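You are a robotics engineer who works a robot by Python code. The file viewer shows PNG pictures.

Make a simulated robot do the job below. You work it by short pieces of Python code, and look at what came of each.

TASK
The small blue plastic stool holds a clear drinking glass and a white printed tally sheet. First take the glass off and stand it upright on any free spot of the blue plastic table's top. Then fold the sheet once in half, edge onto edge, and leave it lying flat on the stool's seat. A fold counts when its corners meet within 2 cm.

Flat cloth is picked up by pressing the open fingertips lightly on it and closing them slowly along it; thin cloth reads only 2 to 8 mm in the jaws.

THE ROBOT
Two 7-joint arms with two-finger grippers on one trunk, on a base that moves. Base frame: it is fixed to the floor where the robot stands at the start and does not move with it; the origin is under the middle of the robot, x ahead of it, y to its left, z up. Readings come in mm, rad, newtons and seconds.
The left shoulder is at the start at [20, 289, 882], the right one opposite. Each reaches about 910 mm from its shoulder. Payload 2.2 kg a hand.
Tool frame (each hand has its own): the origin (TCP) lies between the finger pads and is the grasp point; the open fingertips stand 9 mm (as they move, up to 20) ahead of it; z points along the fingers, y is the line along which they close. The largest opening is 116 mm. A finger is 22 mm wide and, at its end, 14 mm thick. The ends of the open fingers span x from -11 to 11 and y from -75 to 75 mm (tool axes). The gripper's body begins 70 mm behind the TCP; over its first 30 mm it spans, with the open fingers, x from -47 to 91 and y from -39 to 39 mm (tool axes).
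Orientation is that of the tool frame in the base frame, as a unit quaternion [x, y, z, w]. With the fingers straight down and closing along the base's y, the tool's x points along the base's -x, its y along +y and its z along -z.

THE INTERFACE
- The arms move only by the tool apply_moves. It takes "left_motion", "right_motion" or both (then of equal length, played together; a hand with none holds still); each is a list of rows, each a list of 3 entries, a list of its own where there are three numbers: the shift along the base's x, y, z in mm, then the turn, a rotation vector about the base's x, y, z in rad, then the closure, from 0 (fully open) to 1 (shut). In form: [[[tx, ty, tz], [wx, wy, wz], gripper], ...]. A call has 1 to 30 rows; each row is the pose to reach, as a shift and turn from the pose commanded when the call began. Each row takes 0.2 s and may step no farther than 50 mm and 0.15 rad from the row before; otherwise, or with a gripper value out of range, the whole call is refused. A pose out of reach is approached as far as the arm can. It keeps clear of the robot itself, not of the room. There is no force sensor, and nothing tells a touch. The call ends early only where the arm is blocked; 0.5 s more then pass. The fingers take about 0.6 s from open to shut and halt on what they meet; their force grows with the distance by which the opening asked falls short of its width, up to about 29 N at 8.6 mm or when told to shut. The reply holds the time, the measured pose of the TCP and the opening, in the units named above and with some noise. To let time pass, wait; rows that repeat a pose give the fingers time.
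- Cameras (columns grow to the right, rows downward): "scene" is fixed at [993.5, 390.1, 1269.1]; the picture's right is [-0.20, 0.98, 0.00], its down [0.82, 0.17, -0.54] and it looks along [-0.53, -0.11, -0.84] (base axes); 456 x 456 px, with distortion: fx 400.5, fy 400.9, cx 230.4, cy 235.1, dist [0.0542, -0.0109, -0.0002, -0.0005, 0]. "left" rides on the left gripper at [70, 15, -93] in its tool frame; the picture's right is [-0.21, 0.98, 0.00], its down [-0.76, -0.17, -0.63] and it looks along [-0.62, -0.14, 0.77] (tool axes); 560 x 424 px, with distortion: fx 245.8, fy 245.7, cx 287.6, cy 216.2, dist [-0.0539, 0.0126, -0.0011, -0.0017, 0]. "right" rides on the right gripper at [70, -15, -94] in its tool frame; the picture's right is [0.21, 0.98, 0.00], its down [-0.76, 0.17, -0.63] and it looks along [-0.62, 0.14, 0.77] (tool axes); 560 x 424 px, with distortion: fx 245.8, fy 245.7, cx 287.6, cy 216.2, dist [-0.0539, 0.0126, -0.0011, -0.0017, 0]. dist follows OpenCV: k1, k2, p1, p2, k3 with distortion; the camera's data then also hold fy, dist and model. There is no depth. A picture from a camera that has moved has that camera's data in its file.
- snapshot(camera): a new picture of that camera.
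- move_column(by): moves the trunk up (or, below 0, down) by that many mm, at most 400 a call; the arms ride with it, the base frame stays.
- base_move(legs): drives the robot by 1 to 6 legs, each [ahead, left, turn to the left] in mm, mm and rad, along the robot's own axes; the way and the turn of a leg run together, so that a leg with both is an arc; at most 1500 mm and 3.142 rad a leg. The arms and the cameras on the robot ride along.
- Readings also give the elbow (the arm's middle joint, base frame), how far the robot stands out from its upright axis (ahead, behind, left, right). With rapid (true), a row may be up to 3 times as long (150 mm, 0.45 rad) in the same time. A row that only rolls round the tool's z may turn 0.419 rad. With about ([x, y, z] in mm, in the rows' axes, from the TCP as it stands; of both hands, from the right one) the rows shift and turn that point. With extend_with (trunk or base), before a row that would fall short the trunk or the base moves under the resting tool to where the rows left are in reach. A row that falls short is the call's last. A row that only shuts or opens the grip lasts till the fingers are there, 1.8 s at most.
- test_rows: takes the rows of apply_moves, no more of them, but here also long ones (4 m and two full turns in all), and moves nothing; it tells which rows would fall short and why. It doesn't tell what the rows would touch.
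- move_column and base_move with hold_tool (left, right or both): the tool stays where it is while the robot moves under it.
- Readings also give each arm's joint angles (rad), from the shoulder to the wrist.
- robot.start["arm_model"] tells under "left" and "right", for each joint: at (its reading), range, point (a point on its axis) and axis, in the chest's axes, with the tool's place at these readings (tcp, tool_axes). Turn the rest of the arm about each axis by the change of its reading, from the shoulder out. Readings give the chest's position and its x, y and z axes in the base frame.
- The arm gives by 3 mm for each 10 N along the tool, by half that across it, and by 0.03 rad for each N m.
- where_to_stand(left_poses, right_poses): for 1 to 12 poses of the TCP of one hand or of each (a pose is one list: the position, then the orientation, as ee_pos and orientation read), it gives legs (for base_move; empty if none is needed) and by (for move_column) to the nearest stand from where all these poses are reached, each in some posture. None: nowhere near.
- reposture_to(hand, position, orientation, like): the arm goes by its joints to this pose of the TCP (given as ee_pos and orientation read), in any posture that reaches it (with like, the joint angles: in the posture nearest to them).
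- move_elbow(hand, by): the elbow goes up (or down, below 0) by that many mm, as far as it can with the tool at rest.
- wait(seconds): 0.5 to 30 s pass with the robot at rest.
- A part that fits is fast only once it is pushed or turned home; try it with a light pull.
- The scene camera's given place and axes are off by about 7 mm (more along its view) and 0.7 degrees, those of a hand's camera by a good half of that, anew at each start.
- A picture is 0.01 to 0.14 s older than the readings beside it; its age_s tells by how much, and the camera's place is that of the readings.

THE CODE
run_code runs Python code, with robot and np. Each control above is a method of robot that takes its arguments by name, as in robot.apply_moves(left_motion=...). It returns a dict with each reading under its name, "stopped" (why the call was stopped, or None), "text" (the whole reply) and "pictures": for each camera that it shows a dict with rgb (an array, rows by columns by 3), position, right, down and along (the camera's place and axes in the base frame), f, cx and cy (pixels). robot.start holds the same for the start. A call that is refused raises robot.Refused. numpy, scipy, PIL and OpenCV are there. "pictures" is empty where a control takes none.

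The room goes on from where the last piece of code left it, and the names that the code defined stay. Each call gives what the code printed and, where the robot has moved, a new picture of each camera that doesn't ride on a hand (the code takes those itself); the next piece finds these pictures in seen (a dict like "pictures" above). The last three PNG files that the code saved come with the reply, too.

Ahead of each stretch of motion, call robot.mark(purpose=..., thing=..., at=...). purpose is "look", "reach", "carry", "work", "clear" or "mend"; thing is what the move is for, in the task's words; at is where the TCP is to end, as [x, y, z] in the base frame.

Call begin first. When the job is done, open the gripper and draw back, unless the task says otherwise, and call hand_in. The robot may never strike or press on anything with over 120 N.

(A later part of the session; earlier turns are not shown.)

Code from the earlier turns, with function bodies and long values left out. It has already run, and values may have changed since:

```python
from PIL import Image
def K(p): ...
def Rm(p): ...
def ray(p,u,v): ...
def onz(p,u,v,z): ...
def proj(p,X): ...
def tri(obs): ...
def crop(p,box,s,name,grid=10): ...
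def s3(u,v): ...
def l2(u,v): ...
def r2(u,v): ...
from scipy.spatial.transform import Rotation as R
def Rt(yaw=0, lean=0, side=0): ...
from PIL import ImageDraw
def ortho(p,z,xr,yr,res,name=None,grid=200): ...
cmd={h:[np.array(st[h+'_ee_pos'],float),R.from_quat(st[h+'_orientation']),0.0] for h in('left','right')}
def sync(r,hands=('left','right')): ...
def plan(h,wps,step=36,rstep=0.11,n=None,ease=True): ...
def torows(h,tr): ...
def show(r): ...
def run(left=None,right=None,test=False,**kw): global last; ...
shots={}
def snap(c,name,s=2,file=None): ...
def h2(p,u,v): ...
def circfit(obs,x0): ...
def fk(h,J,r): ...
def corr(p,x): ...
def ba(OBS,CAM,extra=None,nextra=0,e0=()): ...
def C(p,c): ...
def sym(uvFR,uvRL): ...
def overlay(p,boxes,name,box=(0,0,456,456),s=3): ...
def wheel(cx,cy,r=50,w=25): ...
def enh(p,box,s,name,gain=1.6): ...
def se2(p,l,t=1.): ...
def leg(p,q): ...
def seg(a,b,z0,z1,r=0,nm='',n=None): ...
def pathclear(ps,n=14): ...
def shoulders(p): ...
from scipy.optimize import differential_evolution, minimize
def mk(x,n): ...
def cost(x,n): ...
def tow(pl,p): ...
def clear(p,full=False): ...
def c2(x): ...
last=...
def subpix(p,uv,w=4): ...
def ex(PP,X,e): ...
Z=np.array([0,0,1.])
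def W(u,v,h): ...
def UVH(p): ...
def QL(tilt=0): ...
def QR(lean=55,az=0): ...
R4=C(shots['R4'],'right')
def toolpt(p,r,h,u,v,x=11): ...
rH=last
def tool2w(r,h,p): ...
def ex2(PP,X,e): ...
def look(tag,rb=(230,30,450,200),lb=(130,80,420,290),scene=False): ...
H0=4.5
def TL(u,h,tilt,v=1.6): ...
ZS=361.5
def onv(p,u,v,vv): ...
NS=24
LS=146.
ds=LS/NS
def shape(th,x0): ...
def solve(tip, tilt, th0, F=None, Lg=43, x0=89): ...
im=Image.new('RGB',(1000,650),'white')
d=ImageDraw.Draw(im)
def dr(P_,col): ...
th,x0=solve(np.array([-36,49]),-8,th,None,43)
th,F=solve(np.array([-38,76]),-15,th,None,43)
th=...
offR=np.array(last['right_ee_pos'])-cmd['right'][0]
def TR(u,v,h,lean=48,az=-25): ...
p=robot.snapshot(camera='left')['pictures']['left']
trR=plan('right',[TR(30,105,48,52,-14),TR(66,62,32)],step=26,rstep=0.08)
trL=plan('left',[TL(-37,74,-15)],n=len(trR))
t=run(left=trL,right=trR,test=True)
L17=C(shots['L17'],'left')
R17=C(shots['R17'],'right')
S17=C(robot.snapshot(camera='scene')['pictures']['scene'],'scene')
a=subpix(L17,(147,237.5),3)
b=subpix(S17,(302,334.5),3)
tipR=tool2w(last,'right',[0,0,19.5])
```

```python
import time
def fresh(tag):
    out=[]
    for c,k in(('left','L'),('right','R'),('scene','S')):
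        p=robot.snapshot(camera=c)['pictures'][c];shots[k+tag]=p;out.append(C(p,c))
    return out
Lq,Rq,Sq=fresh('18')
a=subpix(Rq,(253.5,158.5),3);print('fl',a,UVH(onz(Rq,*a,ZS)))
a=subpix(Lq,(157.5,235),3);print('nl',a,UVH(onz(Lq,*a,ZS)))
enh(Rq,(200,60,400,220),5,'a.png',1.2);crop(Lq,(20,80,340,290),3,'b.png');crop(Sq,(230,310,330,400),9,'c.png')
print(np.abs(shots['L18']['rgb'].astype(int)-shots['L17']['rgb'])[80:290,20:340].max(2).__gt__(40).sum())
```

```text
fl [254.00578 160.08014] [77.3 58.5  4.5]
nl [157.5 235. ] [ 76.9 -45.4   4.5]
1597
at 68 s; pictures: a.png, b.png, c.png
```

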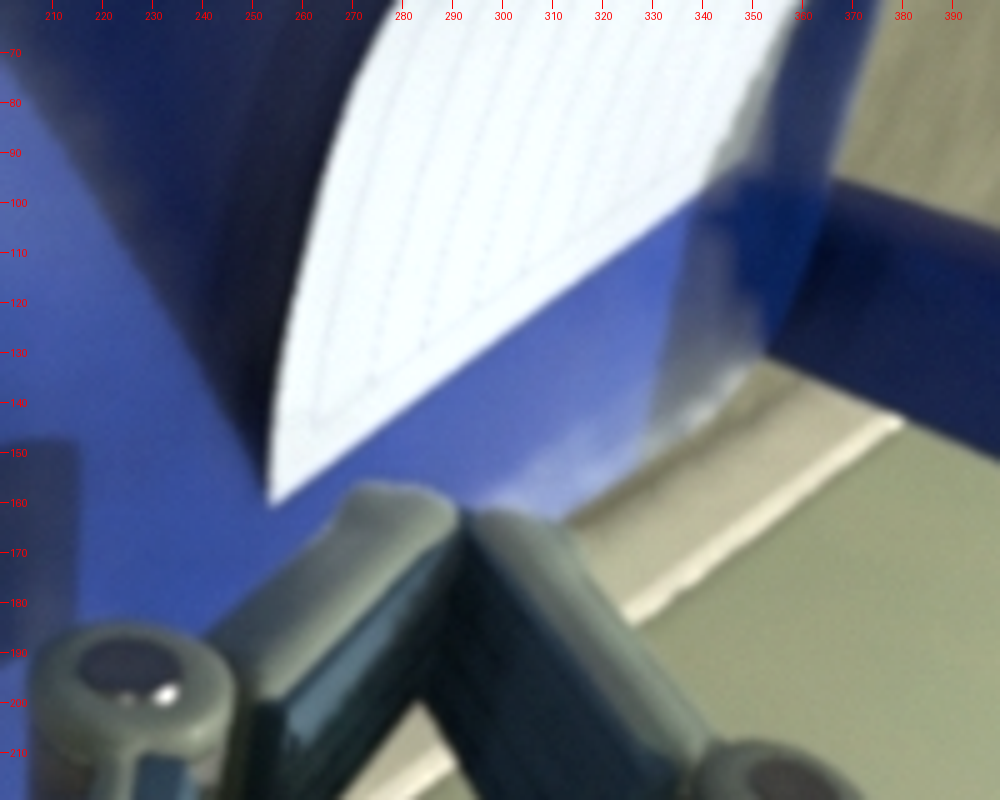

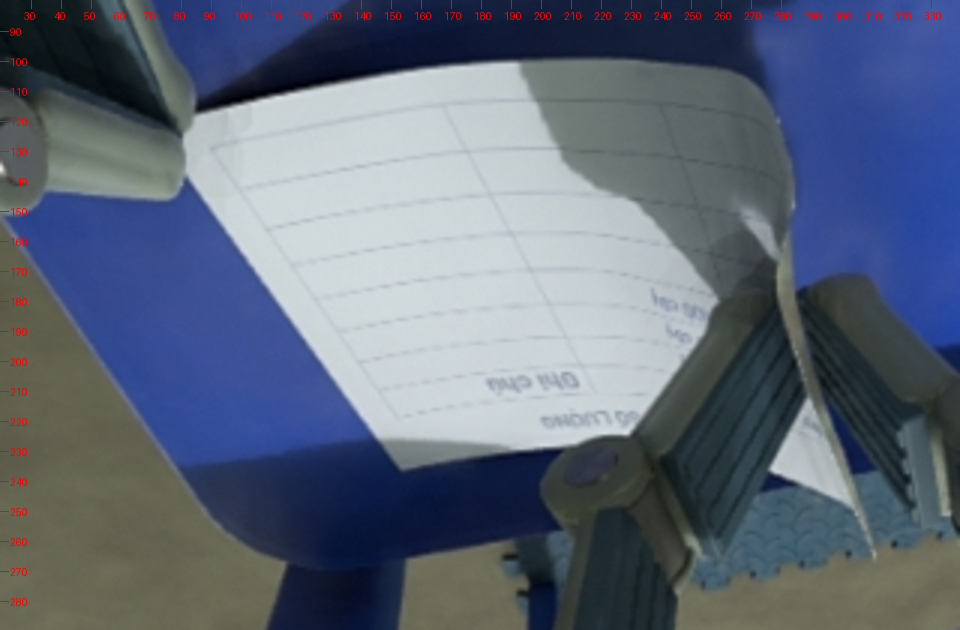

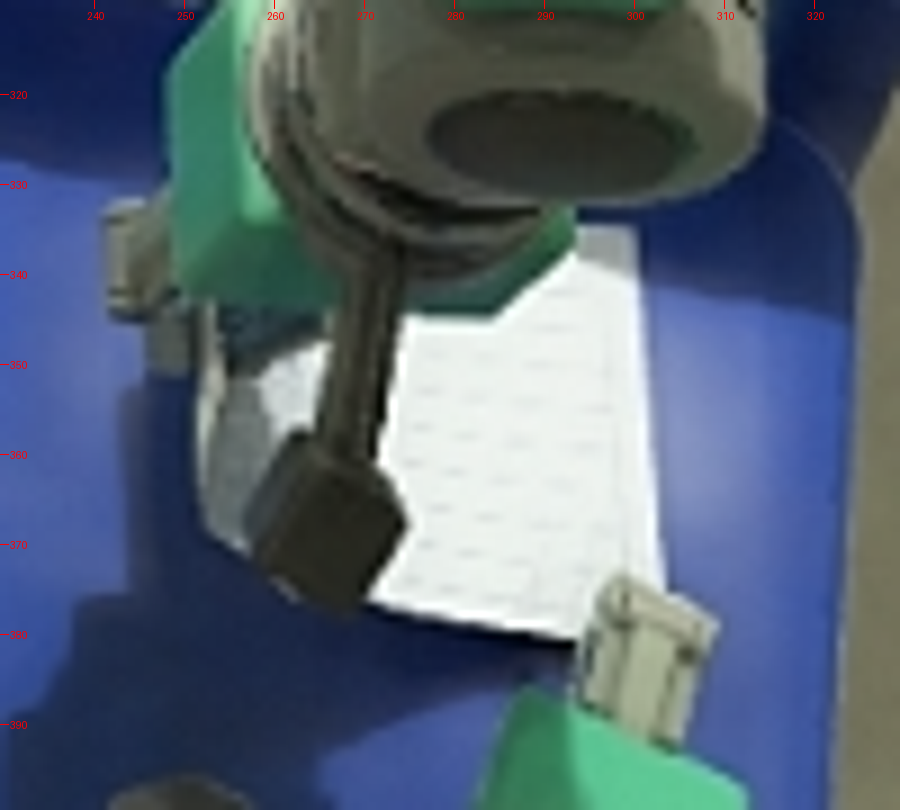

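```python
offR=np.array(last['right_ee_pos'])-cmd['right'][0];print(offR)
trR=plan('right',[TR(77,43,23),TR(79.5,38.5,7)],step=9)
t=run(right=trR,test=True)
if 'every row' in t['text']:
    r=run(right=trR)
    print(UVH(tool2w(r,'right',[0,0,19.5]))-[0,0,H0],np.array(r['right_ee_pos'])-cmd['right'][0])
    Lq,Rq,Sq=fresh('19')
    enh(Rq,(180,40,420,260),4,'a.png',1.2);crop(Lq,(0,40,340,290),3,'b.png');crop(Sq,(230,310,330,400),9,'c.png')
```

```text
[ 0.31760964  0.23449474 -0.84804682]
7 rows: every row is in reach
t 72.3 stopped None
  left [726.8, 385.2, 453.1] [0.985, 0.112, 0.012, 0.127] open 1.3 cmd [725.9 388.  452.6] J [1.983, -0.25, 0.017, 1.789, 0.552, -0.45, 1.686] elbow [701.9, 337.6, 972.2]
  right [749.7, 498.9, 381.3] [-0.575, 0.709, 0.316, -0.258] open 0.1 cmd [749.7 499.6 382.4] J [0.85, -0.183, 1.901, 0.66, 1.58, 0.74, -2.742] elbow [1074.6, 201.4, 632.4]
  base [826.7, -47.2, 1.381] trunk [-2.0, 488.0] out [576.0, 294.0, 359.0, 355.0]
[78.6 37.9  6.8] [-0.0326093  -0.72799678 -1.09609365]
at 73 s; pictures: scene, a.png, b.png, c.png
```

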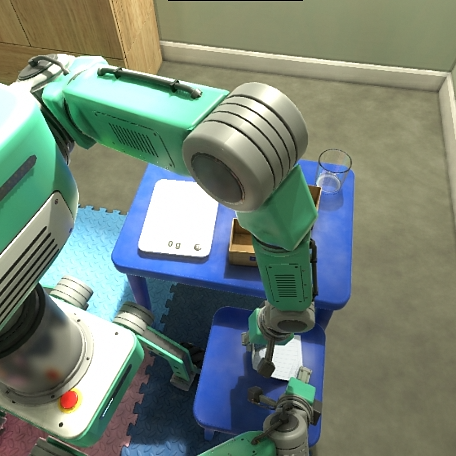

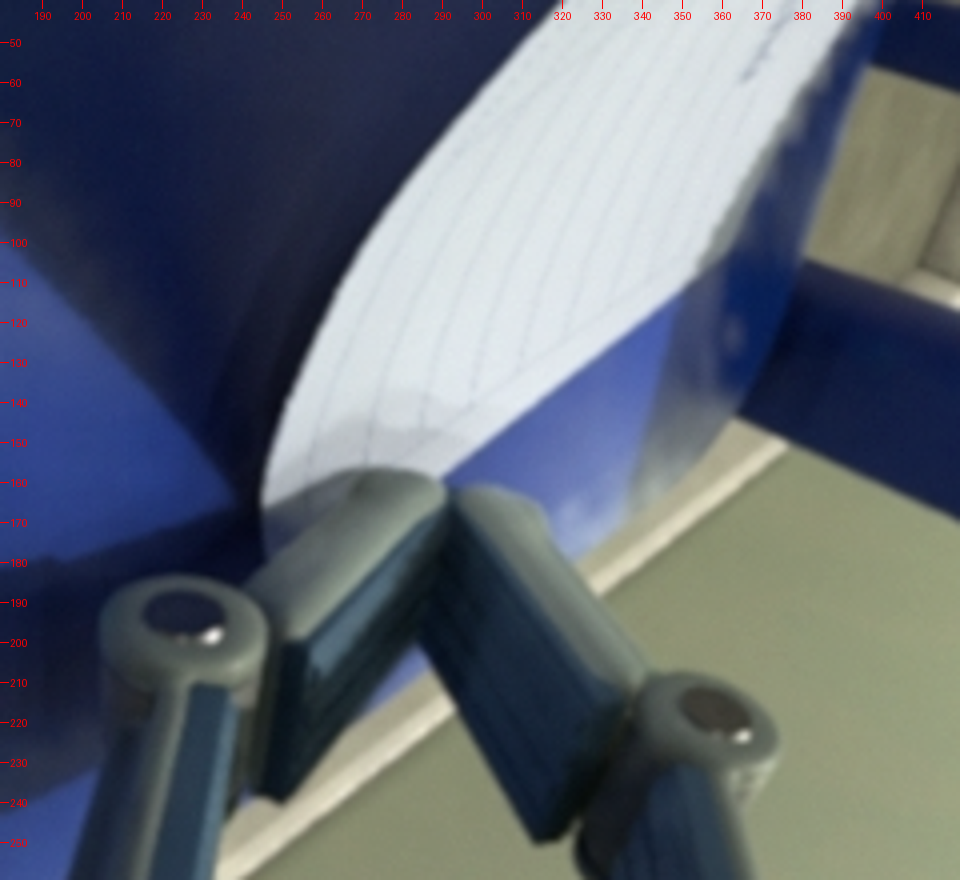

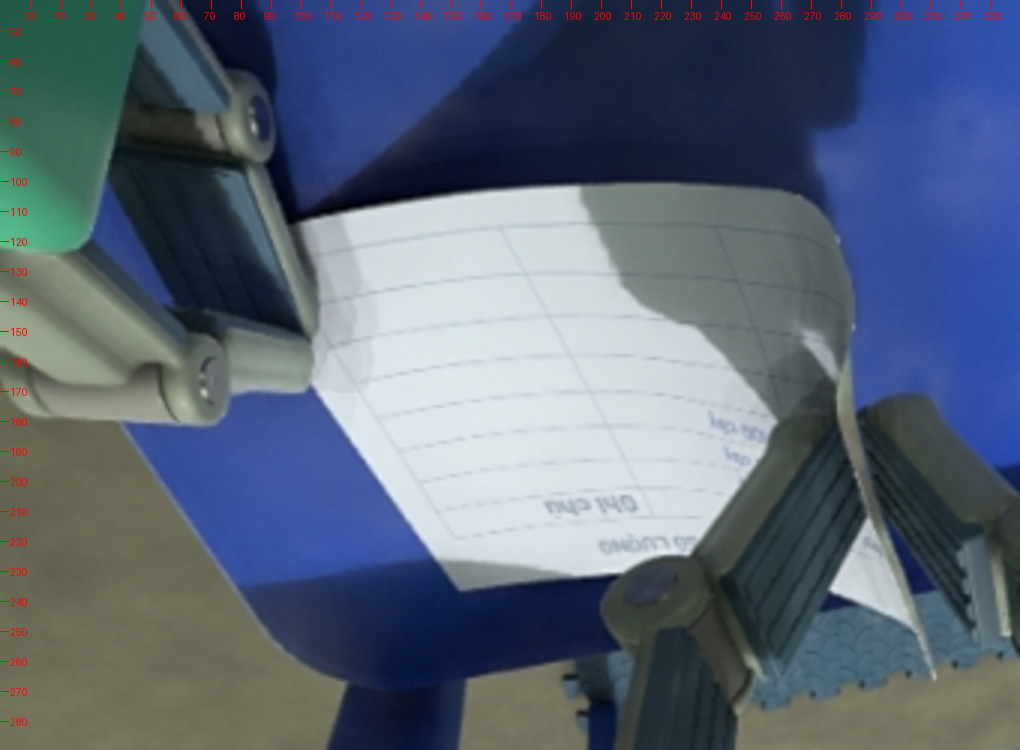

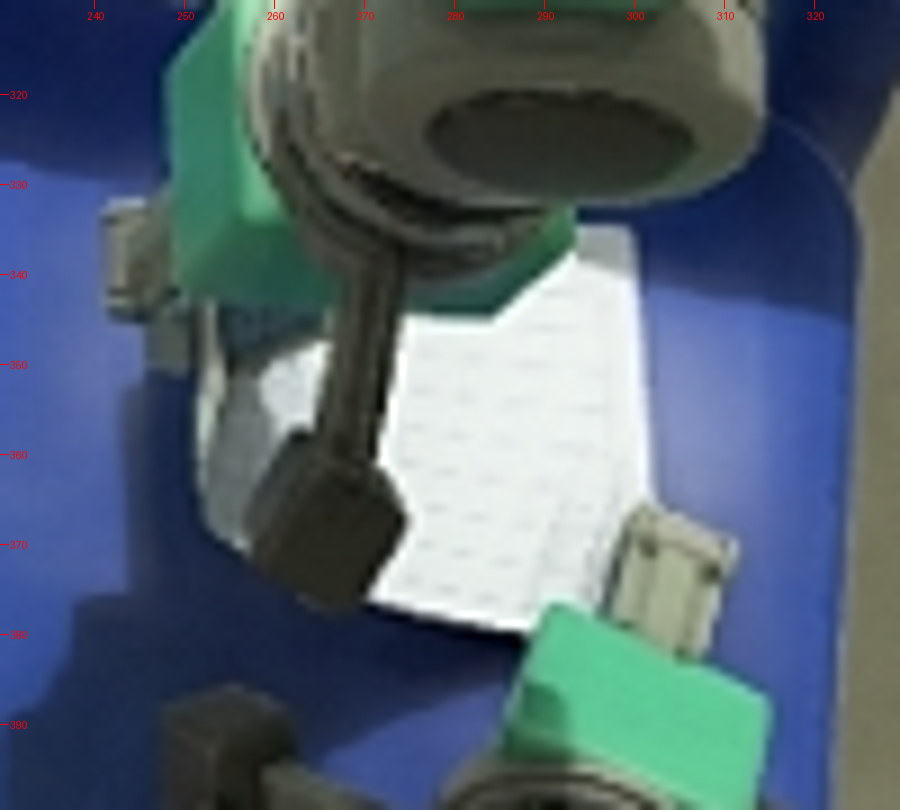

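```python
p0,q,_=cmd['right']
r=run(right=[(p0-Z*1.3,q,1),(p0-Z*2.5,q,1)])
print(UVH(tool2w(r,'right',[0,0,19.5]))-[0,0,H0],np.array(r['right_ee_pos'])-cmd['right'][0])
Lq,Rq,Sq=fresh('20')
enh(Rq,(180,40,420,260),4,'a.png',1.2);crop(Lq,(0,40,340,290),3,'b.png')
```

```text
t 75.6 stopped None
  left [726.8, 385.1, 453.3] [0.986, 0.112, 0.012, 0.127] open 1.3 cmd [725.9 388.  452.6] J [1.983, -0.25, 0.017, 1.789, 0.552, -0.45, 1.686] elbow [701.6, 340.2, 970.7]
  right [748.6, 498.9, 379.7] [-0.574, 0.71, 0.317, -0.258] open 0.1 cmd [749.7 499.6 379.9] J [0.848, -0.187, 1.904, 0.653, 1.583, 0.74, -2.751] elbow [1076.3, 202.0, 634.1]
  base [826.7, -47.1, 1.381] trunk [-2.0, 488.0] out [576.0, 294.0, 359.0, 355.0]
[78.9 36.8  5.2] [-1.1326093  -0.72799678 -0.19609365]
at 76 s; pictures: scene, a.png, b.png
```

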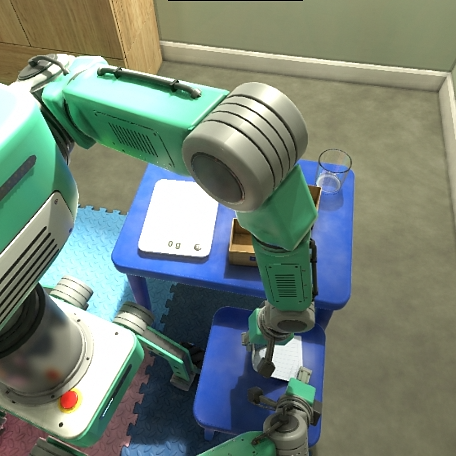

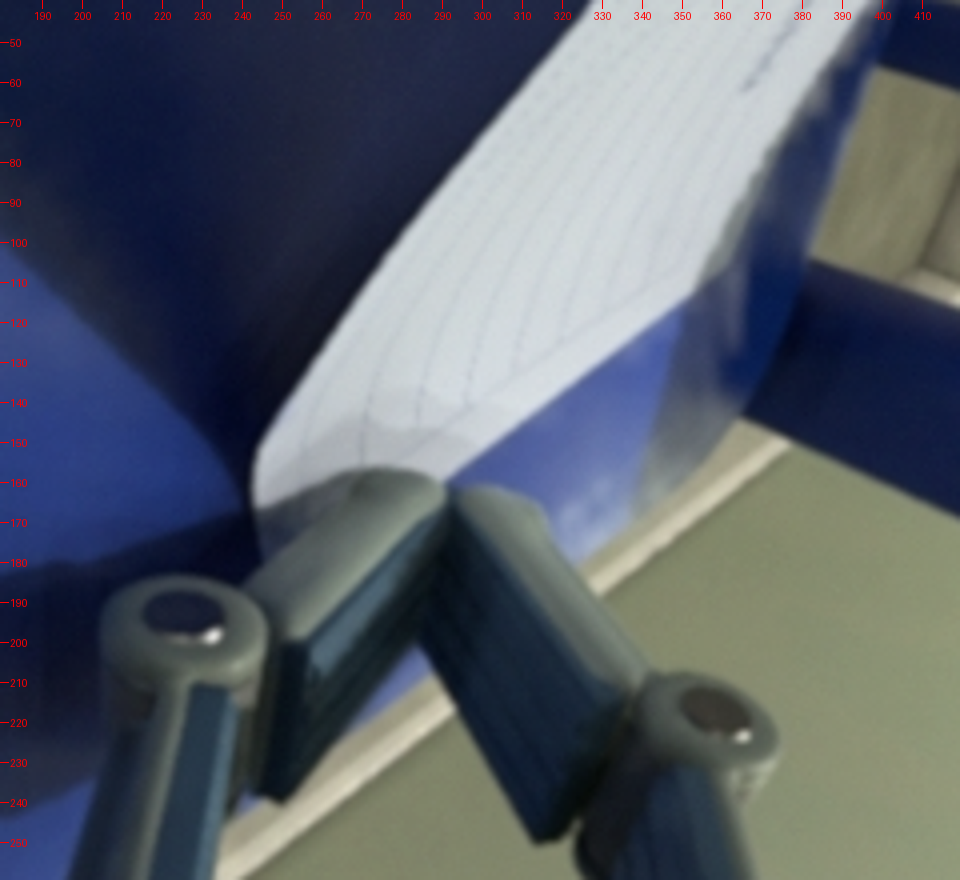

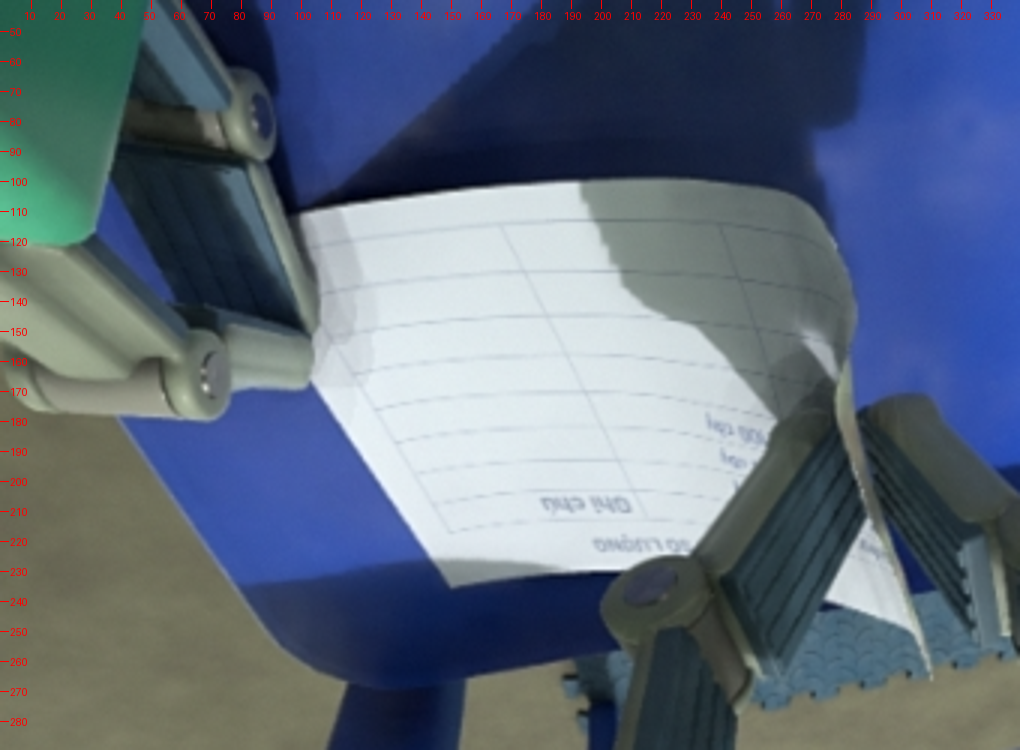

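```python
F=79
trL=plan('left',[TL(-10,80,-27,2.5),TL(18,74,-38,3.5),TL(36,55,-42,4),TL(45,34,-42,4)],step=13,rstep=0.07)
t=run(left=trL+plan('left',[TL(64,7,-40,4)],n=1),test=True)
t=run(left=trL,test=True)
if 'every row' in t['text']:
    robot.mark(purpose='work',thing='tally sheet',at=[float(x) for x in TL(64,7,-40,4)[0]])
    r=run(left=trL)
    print(UVH(tool2w(r,'left',[0,0,19.5]))-[0,0,H0],np.array(r['right_ee_pos'])-cmd['right'][0])
    Lq,Rq,Sq=fresh('21')
    enh(Rq,(150,0,560,300),3,'a.png',1.2);crop(Lq,(60,0,460,300),3,'b.png');crop(Sq,(230,310,330,400),9,'c.png')
```

```text
14 rows: every row is in reach
13 rows: every row is in reach
t 82.0 stopped None
  left [707.3, 473.8, 408.9] [0.928, 0.108, 0.039, 0.354] open 1.3 cmd [707.9 476.2 408.3] J [1.503, -0.068, -0.105, 0.836, 0.407, -1.368, 1.805] elbow [644.2, 378.2, 802.5]
  right [748.5, 499.1, 379.7] [-0.574, 0.71, 0.317, -0.258] open 0.1 cmd [749.7 499.6 379.9] J [0.848, -0.185, 1.904, 0.654, 1.583, 0.738, -2.749] elbow [1072.8, 200.6, 631.3]
  base [826.7, -47.2, 1.381] trunk [-2.0, 488.0] out [678.0, 294.0, 351.0, 354.0]
[44.7  4.1 32.8] [-1.2326093  -0.52799678 -0.19609365]
at 82 s; pictures: scene, a.png, b.png, c.png
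```

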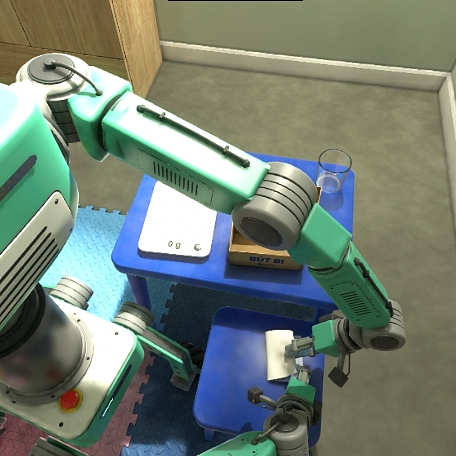

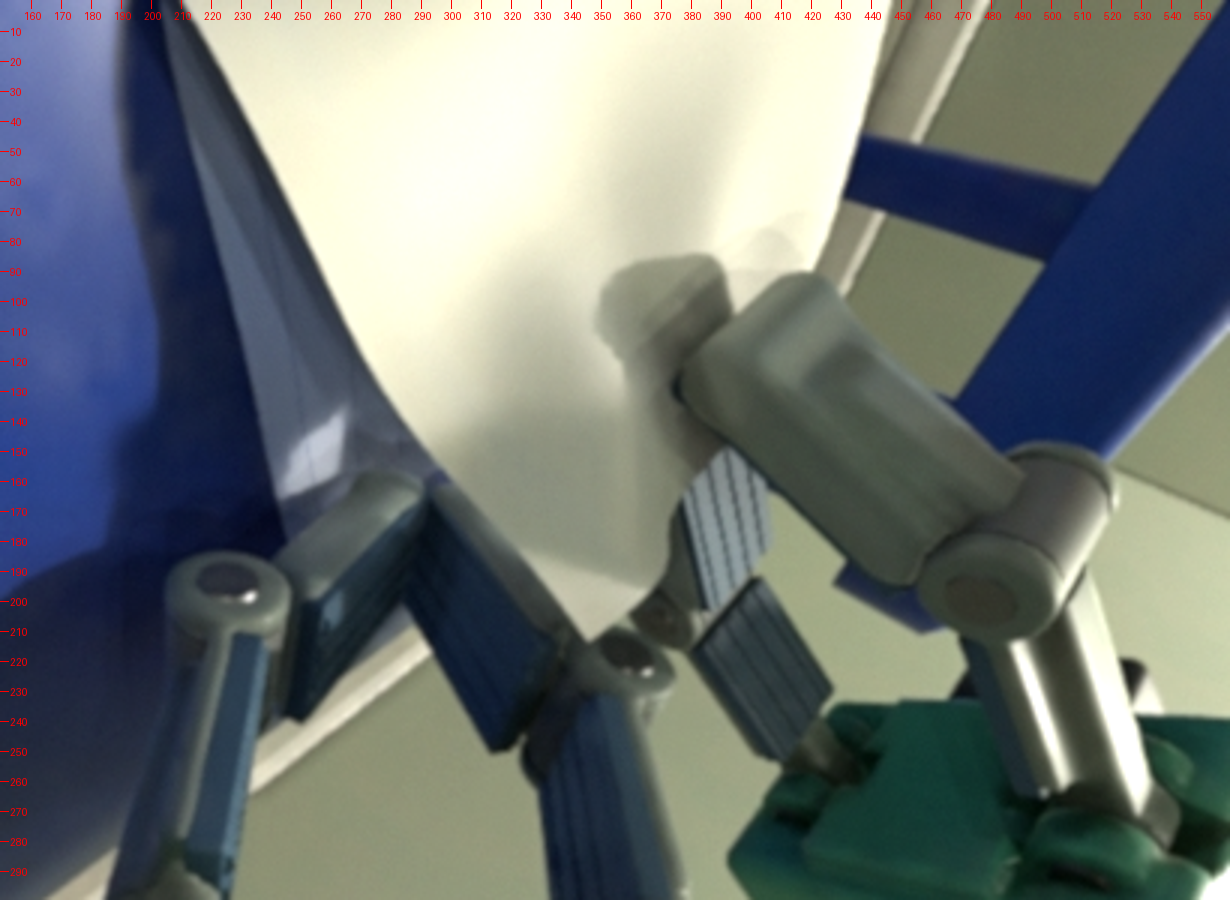

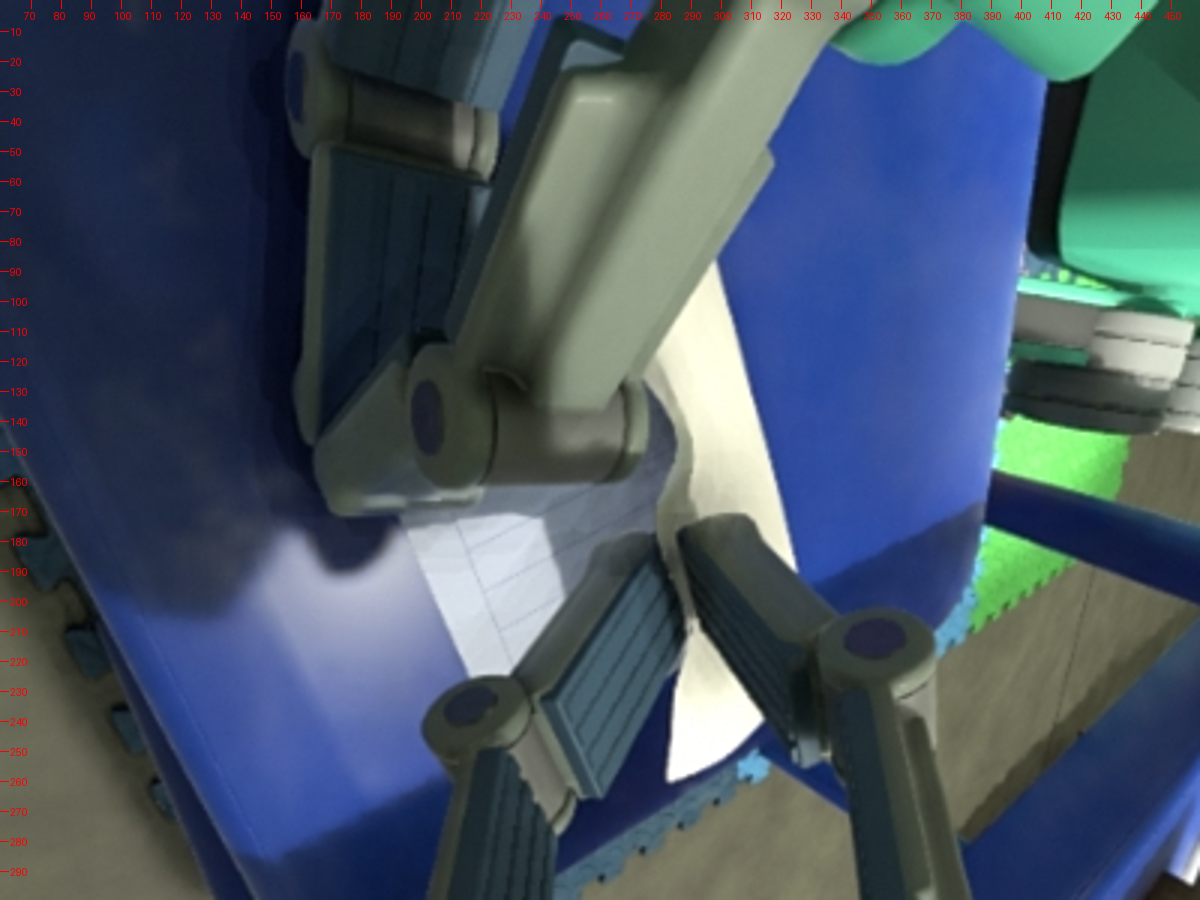

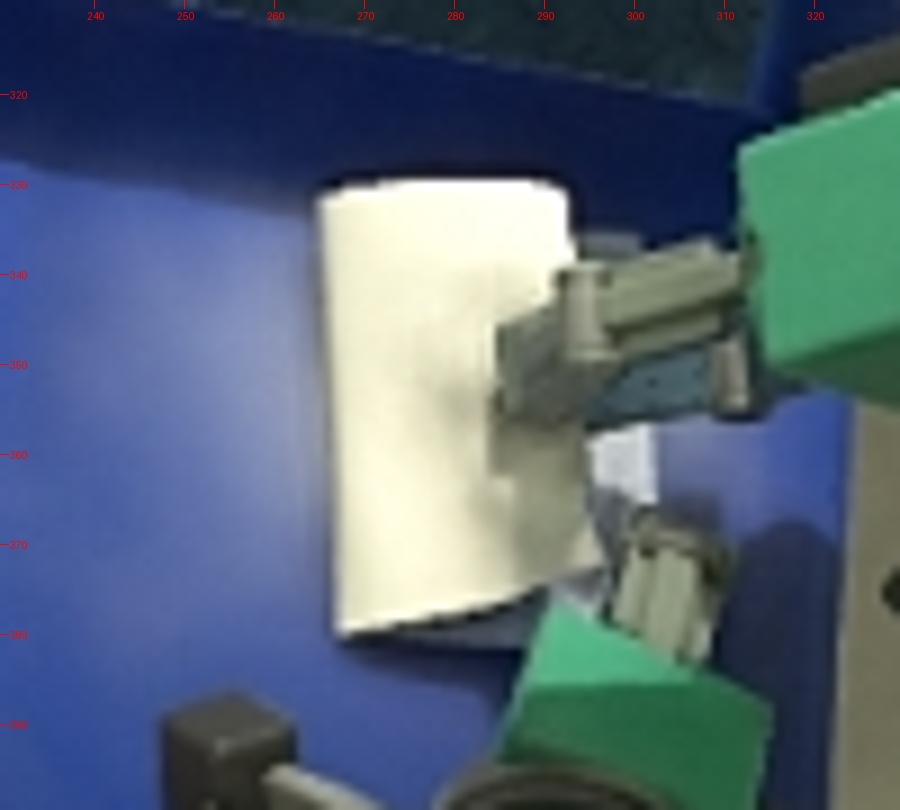

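```python
def T3(obs):
    x,e_=tri(obs);return UVH(x)-[0,0,H0],e_
print('top far corner',T3([(Rq,345,213.5),(Sq,296.6,372.2)]))
print('top near corner',T3([(Lq,282,260),(Sq,292.5,330.5)]))
print('low near corner',UVH(onz(Sq,300.6,335.6,ZS)))
for uv in [(194,175),(215,224)]: print('low edge L',UVH(onz(Lq,*uv,ZS)))
for uv in [(302.4,363),(302,357)]: print('low edge S',UVH(onz(Sq,*uv,ZS)))
for uv in [(243,170),(228,100),(212,30)]: print('low side R',UVH(onz(Rq,*uv,ZS)),UVH(onz(Rq,*uv,ZS+3)))
for uv in [(288,381.5),(275,381)]: print('low side S',UVH(onz(Sq,*uv,ZS)))
for uv in [(265,332),(266.7,380)]: print('apex S',UVH(onz(Sq,*uv,ZS+12)))
print('left tips',[UVH(tool2w(last,'left',[x,0,17])) for x in (11,-11)],proj(Sq,[tool2w(last,'left',[x,0,17]) for x in (11,-11)]))
Lq,Rq,Sq=fresh('22');crop(Sq,(250,320,320,390),13,'c.png',5)
```

```text
top far corner (array([55.6, 52.4, 48.9]), [0.3, 0.3])
top near corner (array([ 59.6, -44.8,  29. ]), [0.4, 0.4])
low near corner [ 81.8 -42.4   4.5]
low edge L [79.3 23.5  4.5]
low edge L [ 81.7 -11.2   4.5]
low edge S [78.7 20.1  4.5]
low edge S [79.3  6.8  4.5]
low side R [58.7 61.2  4.5] [55.3 62.9  7.5]
low side R [25.9 58.3  4.5] [23.9 60.   7.5]
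low side R [ 5.3 56.8  4.5] [ 4.1 58.6  7.5]
low side S [42.6 59.3  4.5]
low side S [14.3 57.9  4.5]
apex S [ -1.8 -47.7  16.5]
apex S [-4.9 58.4 16.5]
left tips [array([46.4, 15.1, 39.2]), array([46.3, -6.9, 39.3])] [[289.68891657 356.33127227]
 [288.68656539 346.2376587 ]]
at 83 s; pictures: c.png
```

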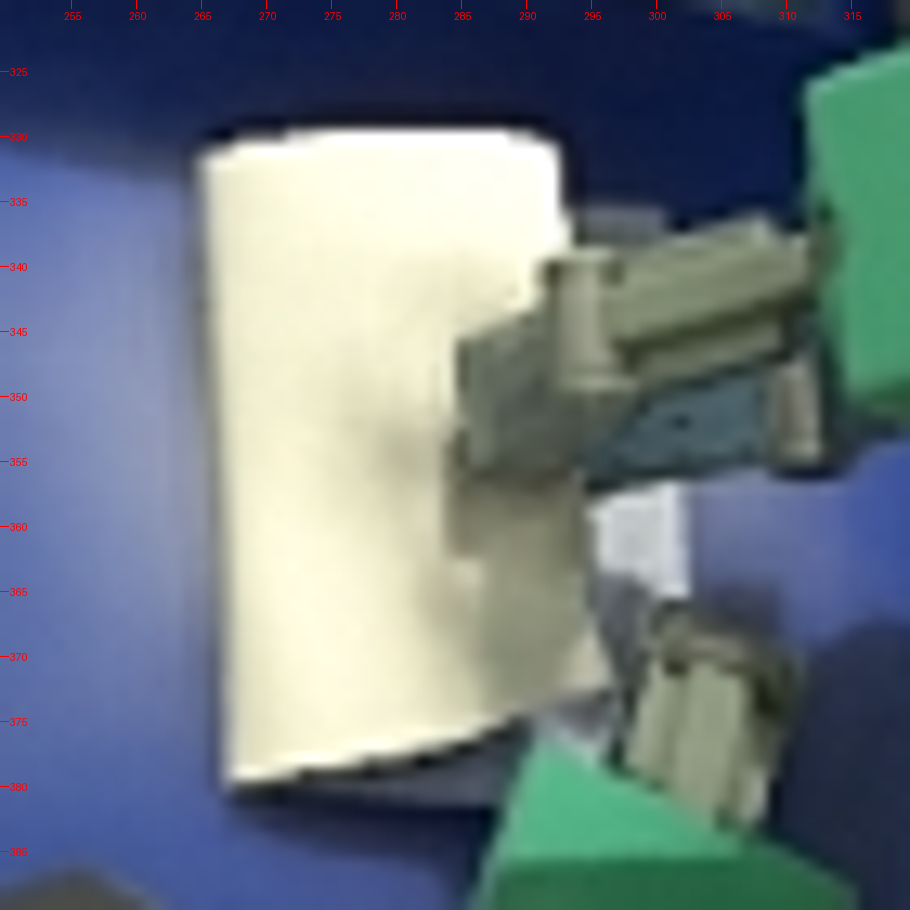

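```python
offL=np.array(last['left_ee_pos'])-cmd['left'][0];print(offL)
def TL2(u,h,tilt,v,yaw=-2.5):
    q=R.from_rotvec(Z*np.radians(yaw))*QL(tilt);return (W(u,v,H0+h)-q.apply([0,0,19.5])-offL,q)
trL=plan('left',[TL2(56,20,-42,5,-1.5),TL2(63,10,-41,6),TL2(63.5,2.3,-41,6)],step=8,rstep=0.07)
t=run(left=trL,test=True)
if 'every row' in t['text']:
    r=run(left=trL)
    print(UVH(tool2w(r,'left',[0,0,19.5]))-[0,0,H0],np.array(r['left_ee_pos'])-cmd['left'][0]-offL,np.array(r['right_ee_pos'])-cmd['right'][0])
    Lq,Rq,Sq=fresh('23')
    enh(Rq,(150,0,560,300),3,'a.png',1.2);crop(Lq,(120,60,400,300),4,'b.png');crop(Sq,(250,320,320,390),13,'c.png',5)
```

```text
[-0.6116494  -2.36859945  0.6086759 ]
7 rows: every row is in reach
t 84.3 stopped None
  left [707.4, 492.2, 382.6] [0.932, 0.086, 0.03, 0.351] open 1.3 cmd [706.1 494.9 377.9] J [1.312, -0.054, -0.122, 0.485, 0.374, -1.518, 1.836] elbow [630.8, 361.8, 734.8]
  right [748.7, 499.1, 379.7] [-0.574, 0.709, 0.317, -0.257] open 0.1 cmd [749.7 499.6 379.9] J [0.848, -0.187, 1.904, 0.649, 1.585, 0.738, -2.752] elbow [1072.6, 200.0, 633.0]
  base [826.7, -47.1, 1.381] trunk [-2.0, 488.0] out [695.0, 294.0, 350.0, 355.0]
[62.7  7.7  6.4] [ 1.9161258  -0.30799763  4.08316319] [-1.0326093  -0.52799678 -0.19609365]
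at 84 s; pictures: scene, a.png, b.png, c.png
```

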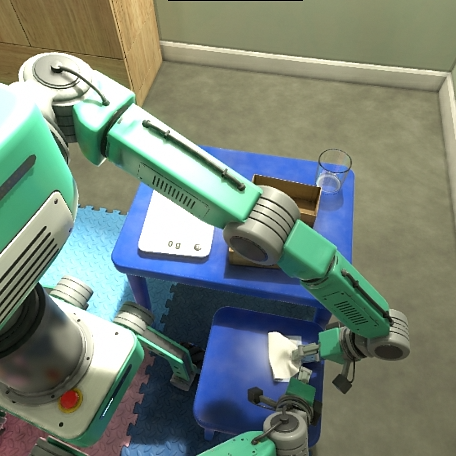

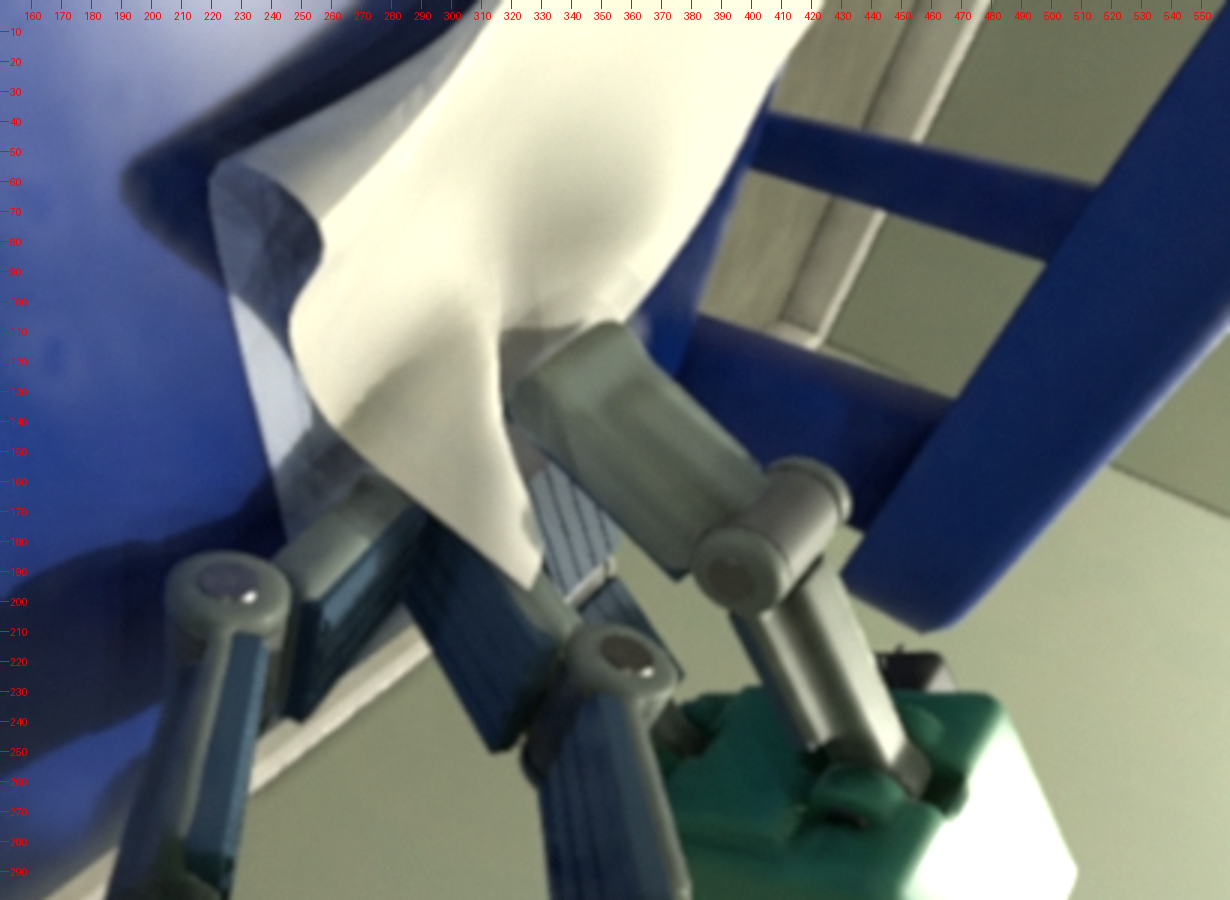

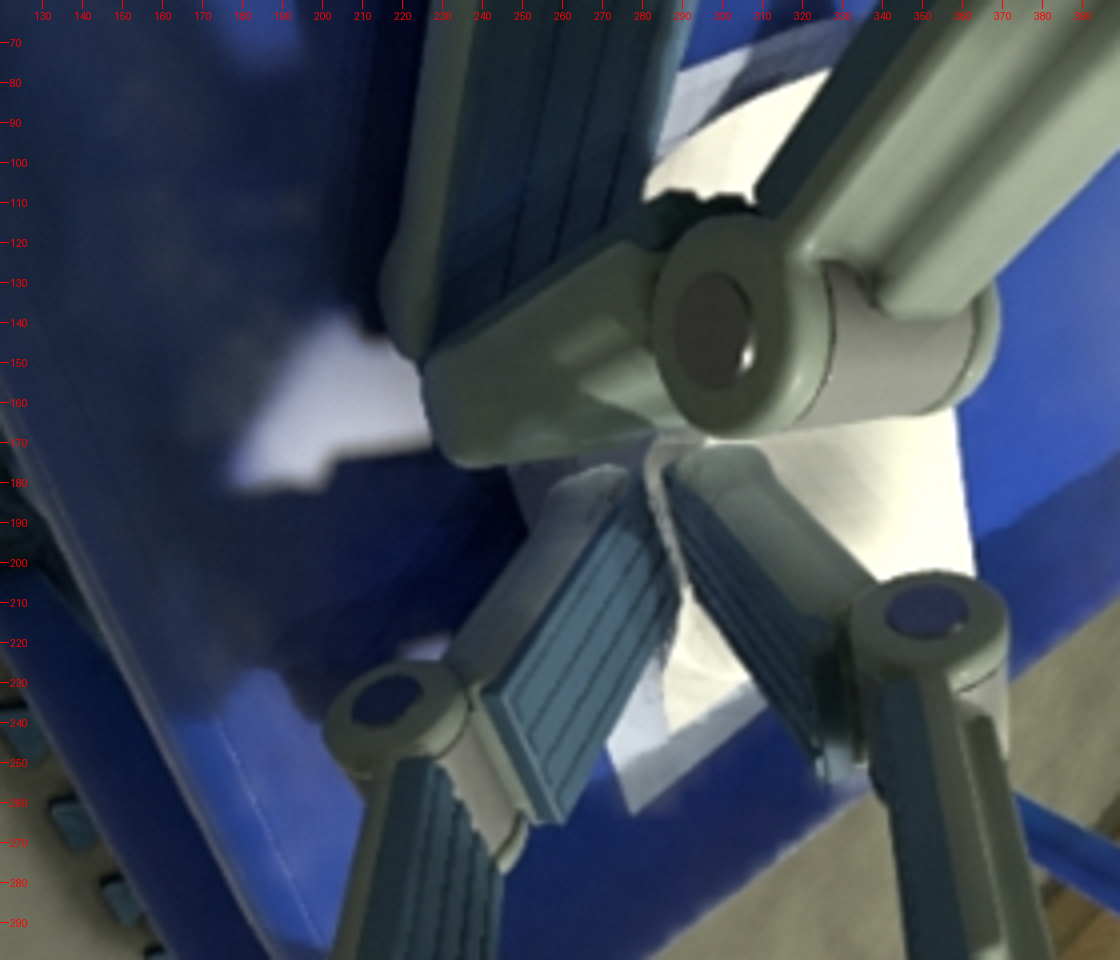

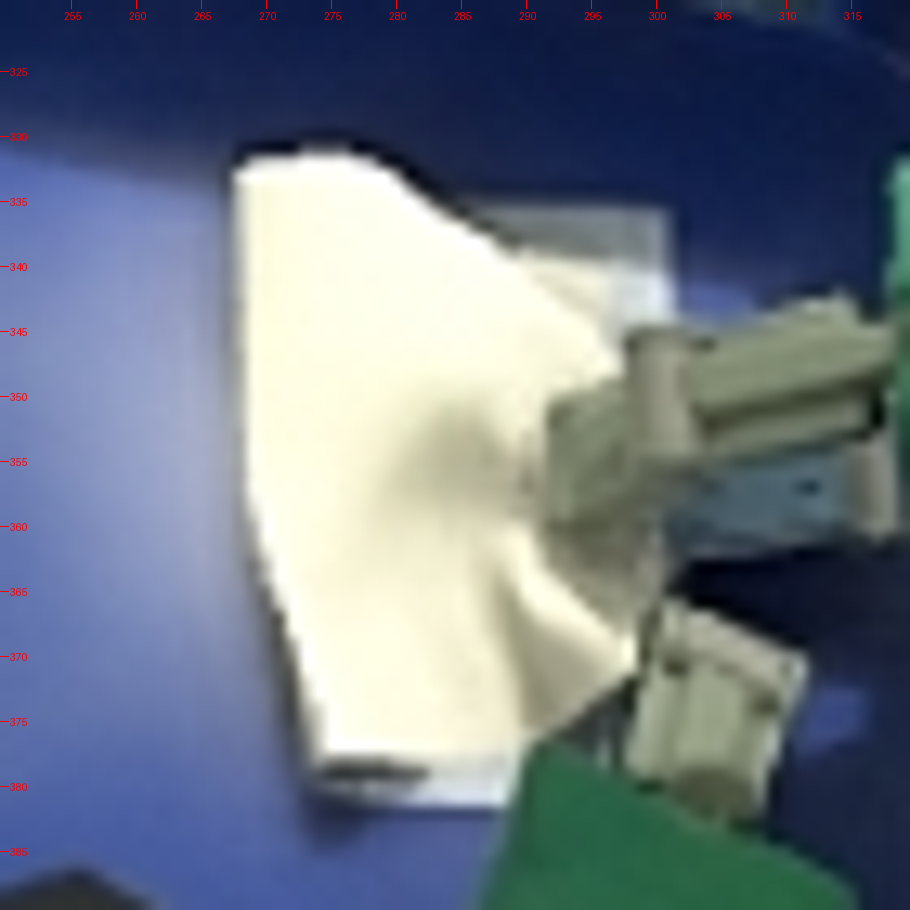

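```python
trR=plan('right',[TR(80.5,42,11),TR(80,65,20),TR(62,90,32,46,-22)],step=14)
pL,qL_,_=cmd['left']
trL=[(pL+Z*0.7,qL_,1),(pL+Z*1.4,qL_,1)]
t=run(left=trL,right=trR,test=True)
if 'every row' in t['text']:
    robot.mark(purpose='clear',thing='tally sheet',at=[float(x) for x in TR(62,90,32,46,-22)[0]])
    r=run(left=trL,right=trR)
    print(UVH(tool2w(r,'left',[0,0,19.5]))-[0,0,H0],np.array(r['left_ee_pos'])-cmd['left'][0]-offL,np.array(r['right_ee_pos'])-cmd['right'][0])
    Lq,Rq,Sq=fresh('24')
    enh(Rq,(150,0,560,300),3,'a.png',1.2);crop(Lq,(160,30,440,300),4,'b.png');crop(Sq,(250,320,320,390),13,'c.png',5)
```

```text
7 rows: every row is in reach
t 86.2 stopped None
  left [706.6, 491.9, 382.1] [0.932, 0.087, 0.031, 0.35] open 1.3 cmd [706.1 494.9 379.3] J [1.323, -0.056, -0.122, 0.501, 0.375, -1.51, 1.834] elbow [629.4, 362.9, 735.2]
  right [803.2, 495.0, 407.2] [-0.597, 0.7, 0.299, -0.252] open 0.1 cmd [803.5 495.  407.9] J [0.871, -0.002, 1.892, 0.922, 1.518, 0.836, -2.623] elbow [1138.7, 204.2, 630.7]
  base [826.7, -47.1, 1.381] trunk [-2.0, 488.0] out [695.0, 293.0, 350.0, 352.0]
[62.6  6.9  5.9] [ 1.1161258  -0.60799763  2.18316319] [-0.33380375 -0.03502045 -0.69388505]
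at 86 s; pictures: scene, a.png, b.png, c.png
```

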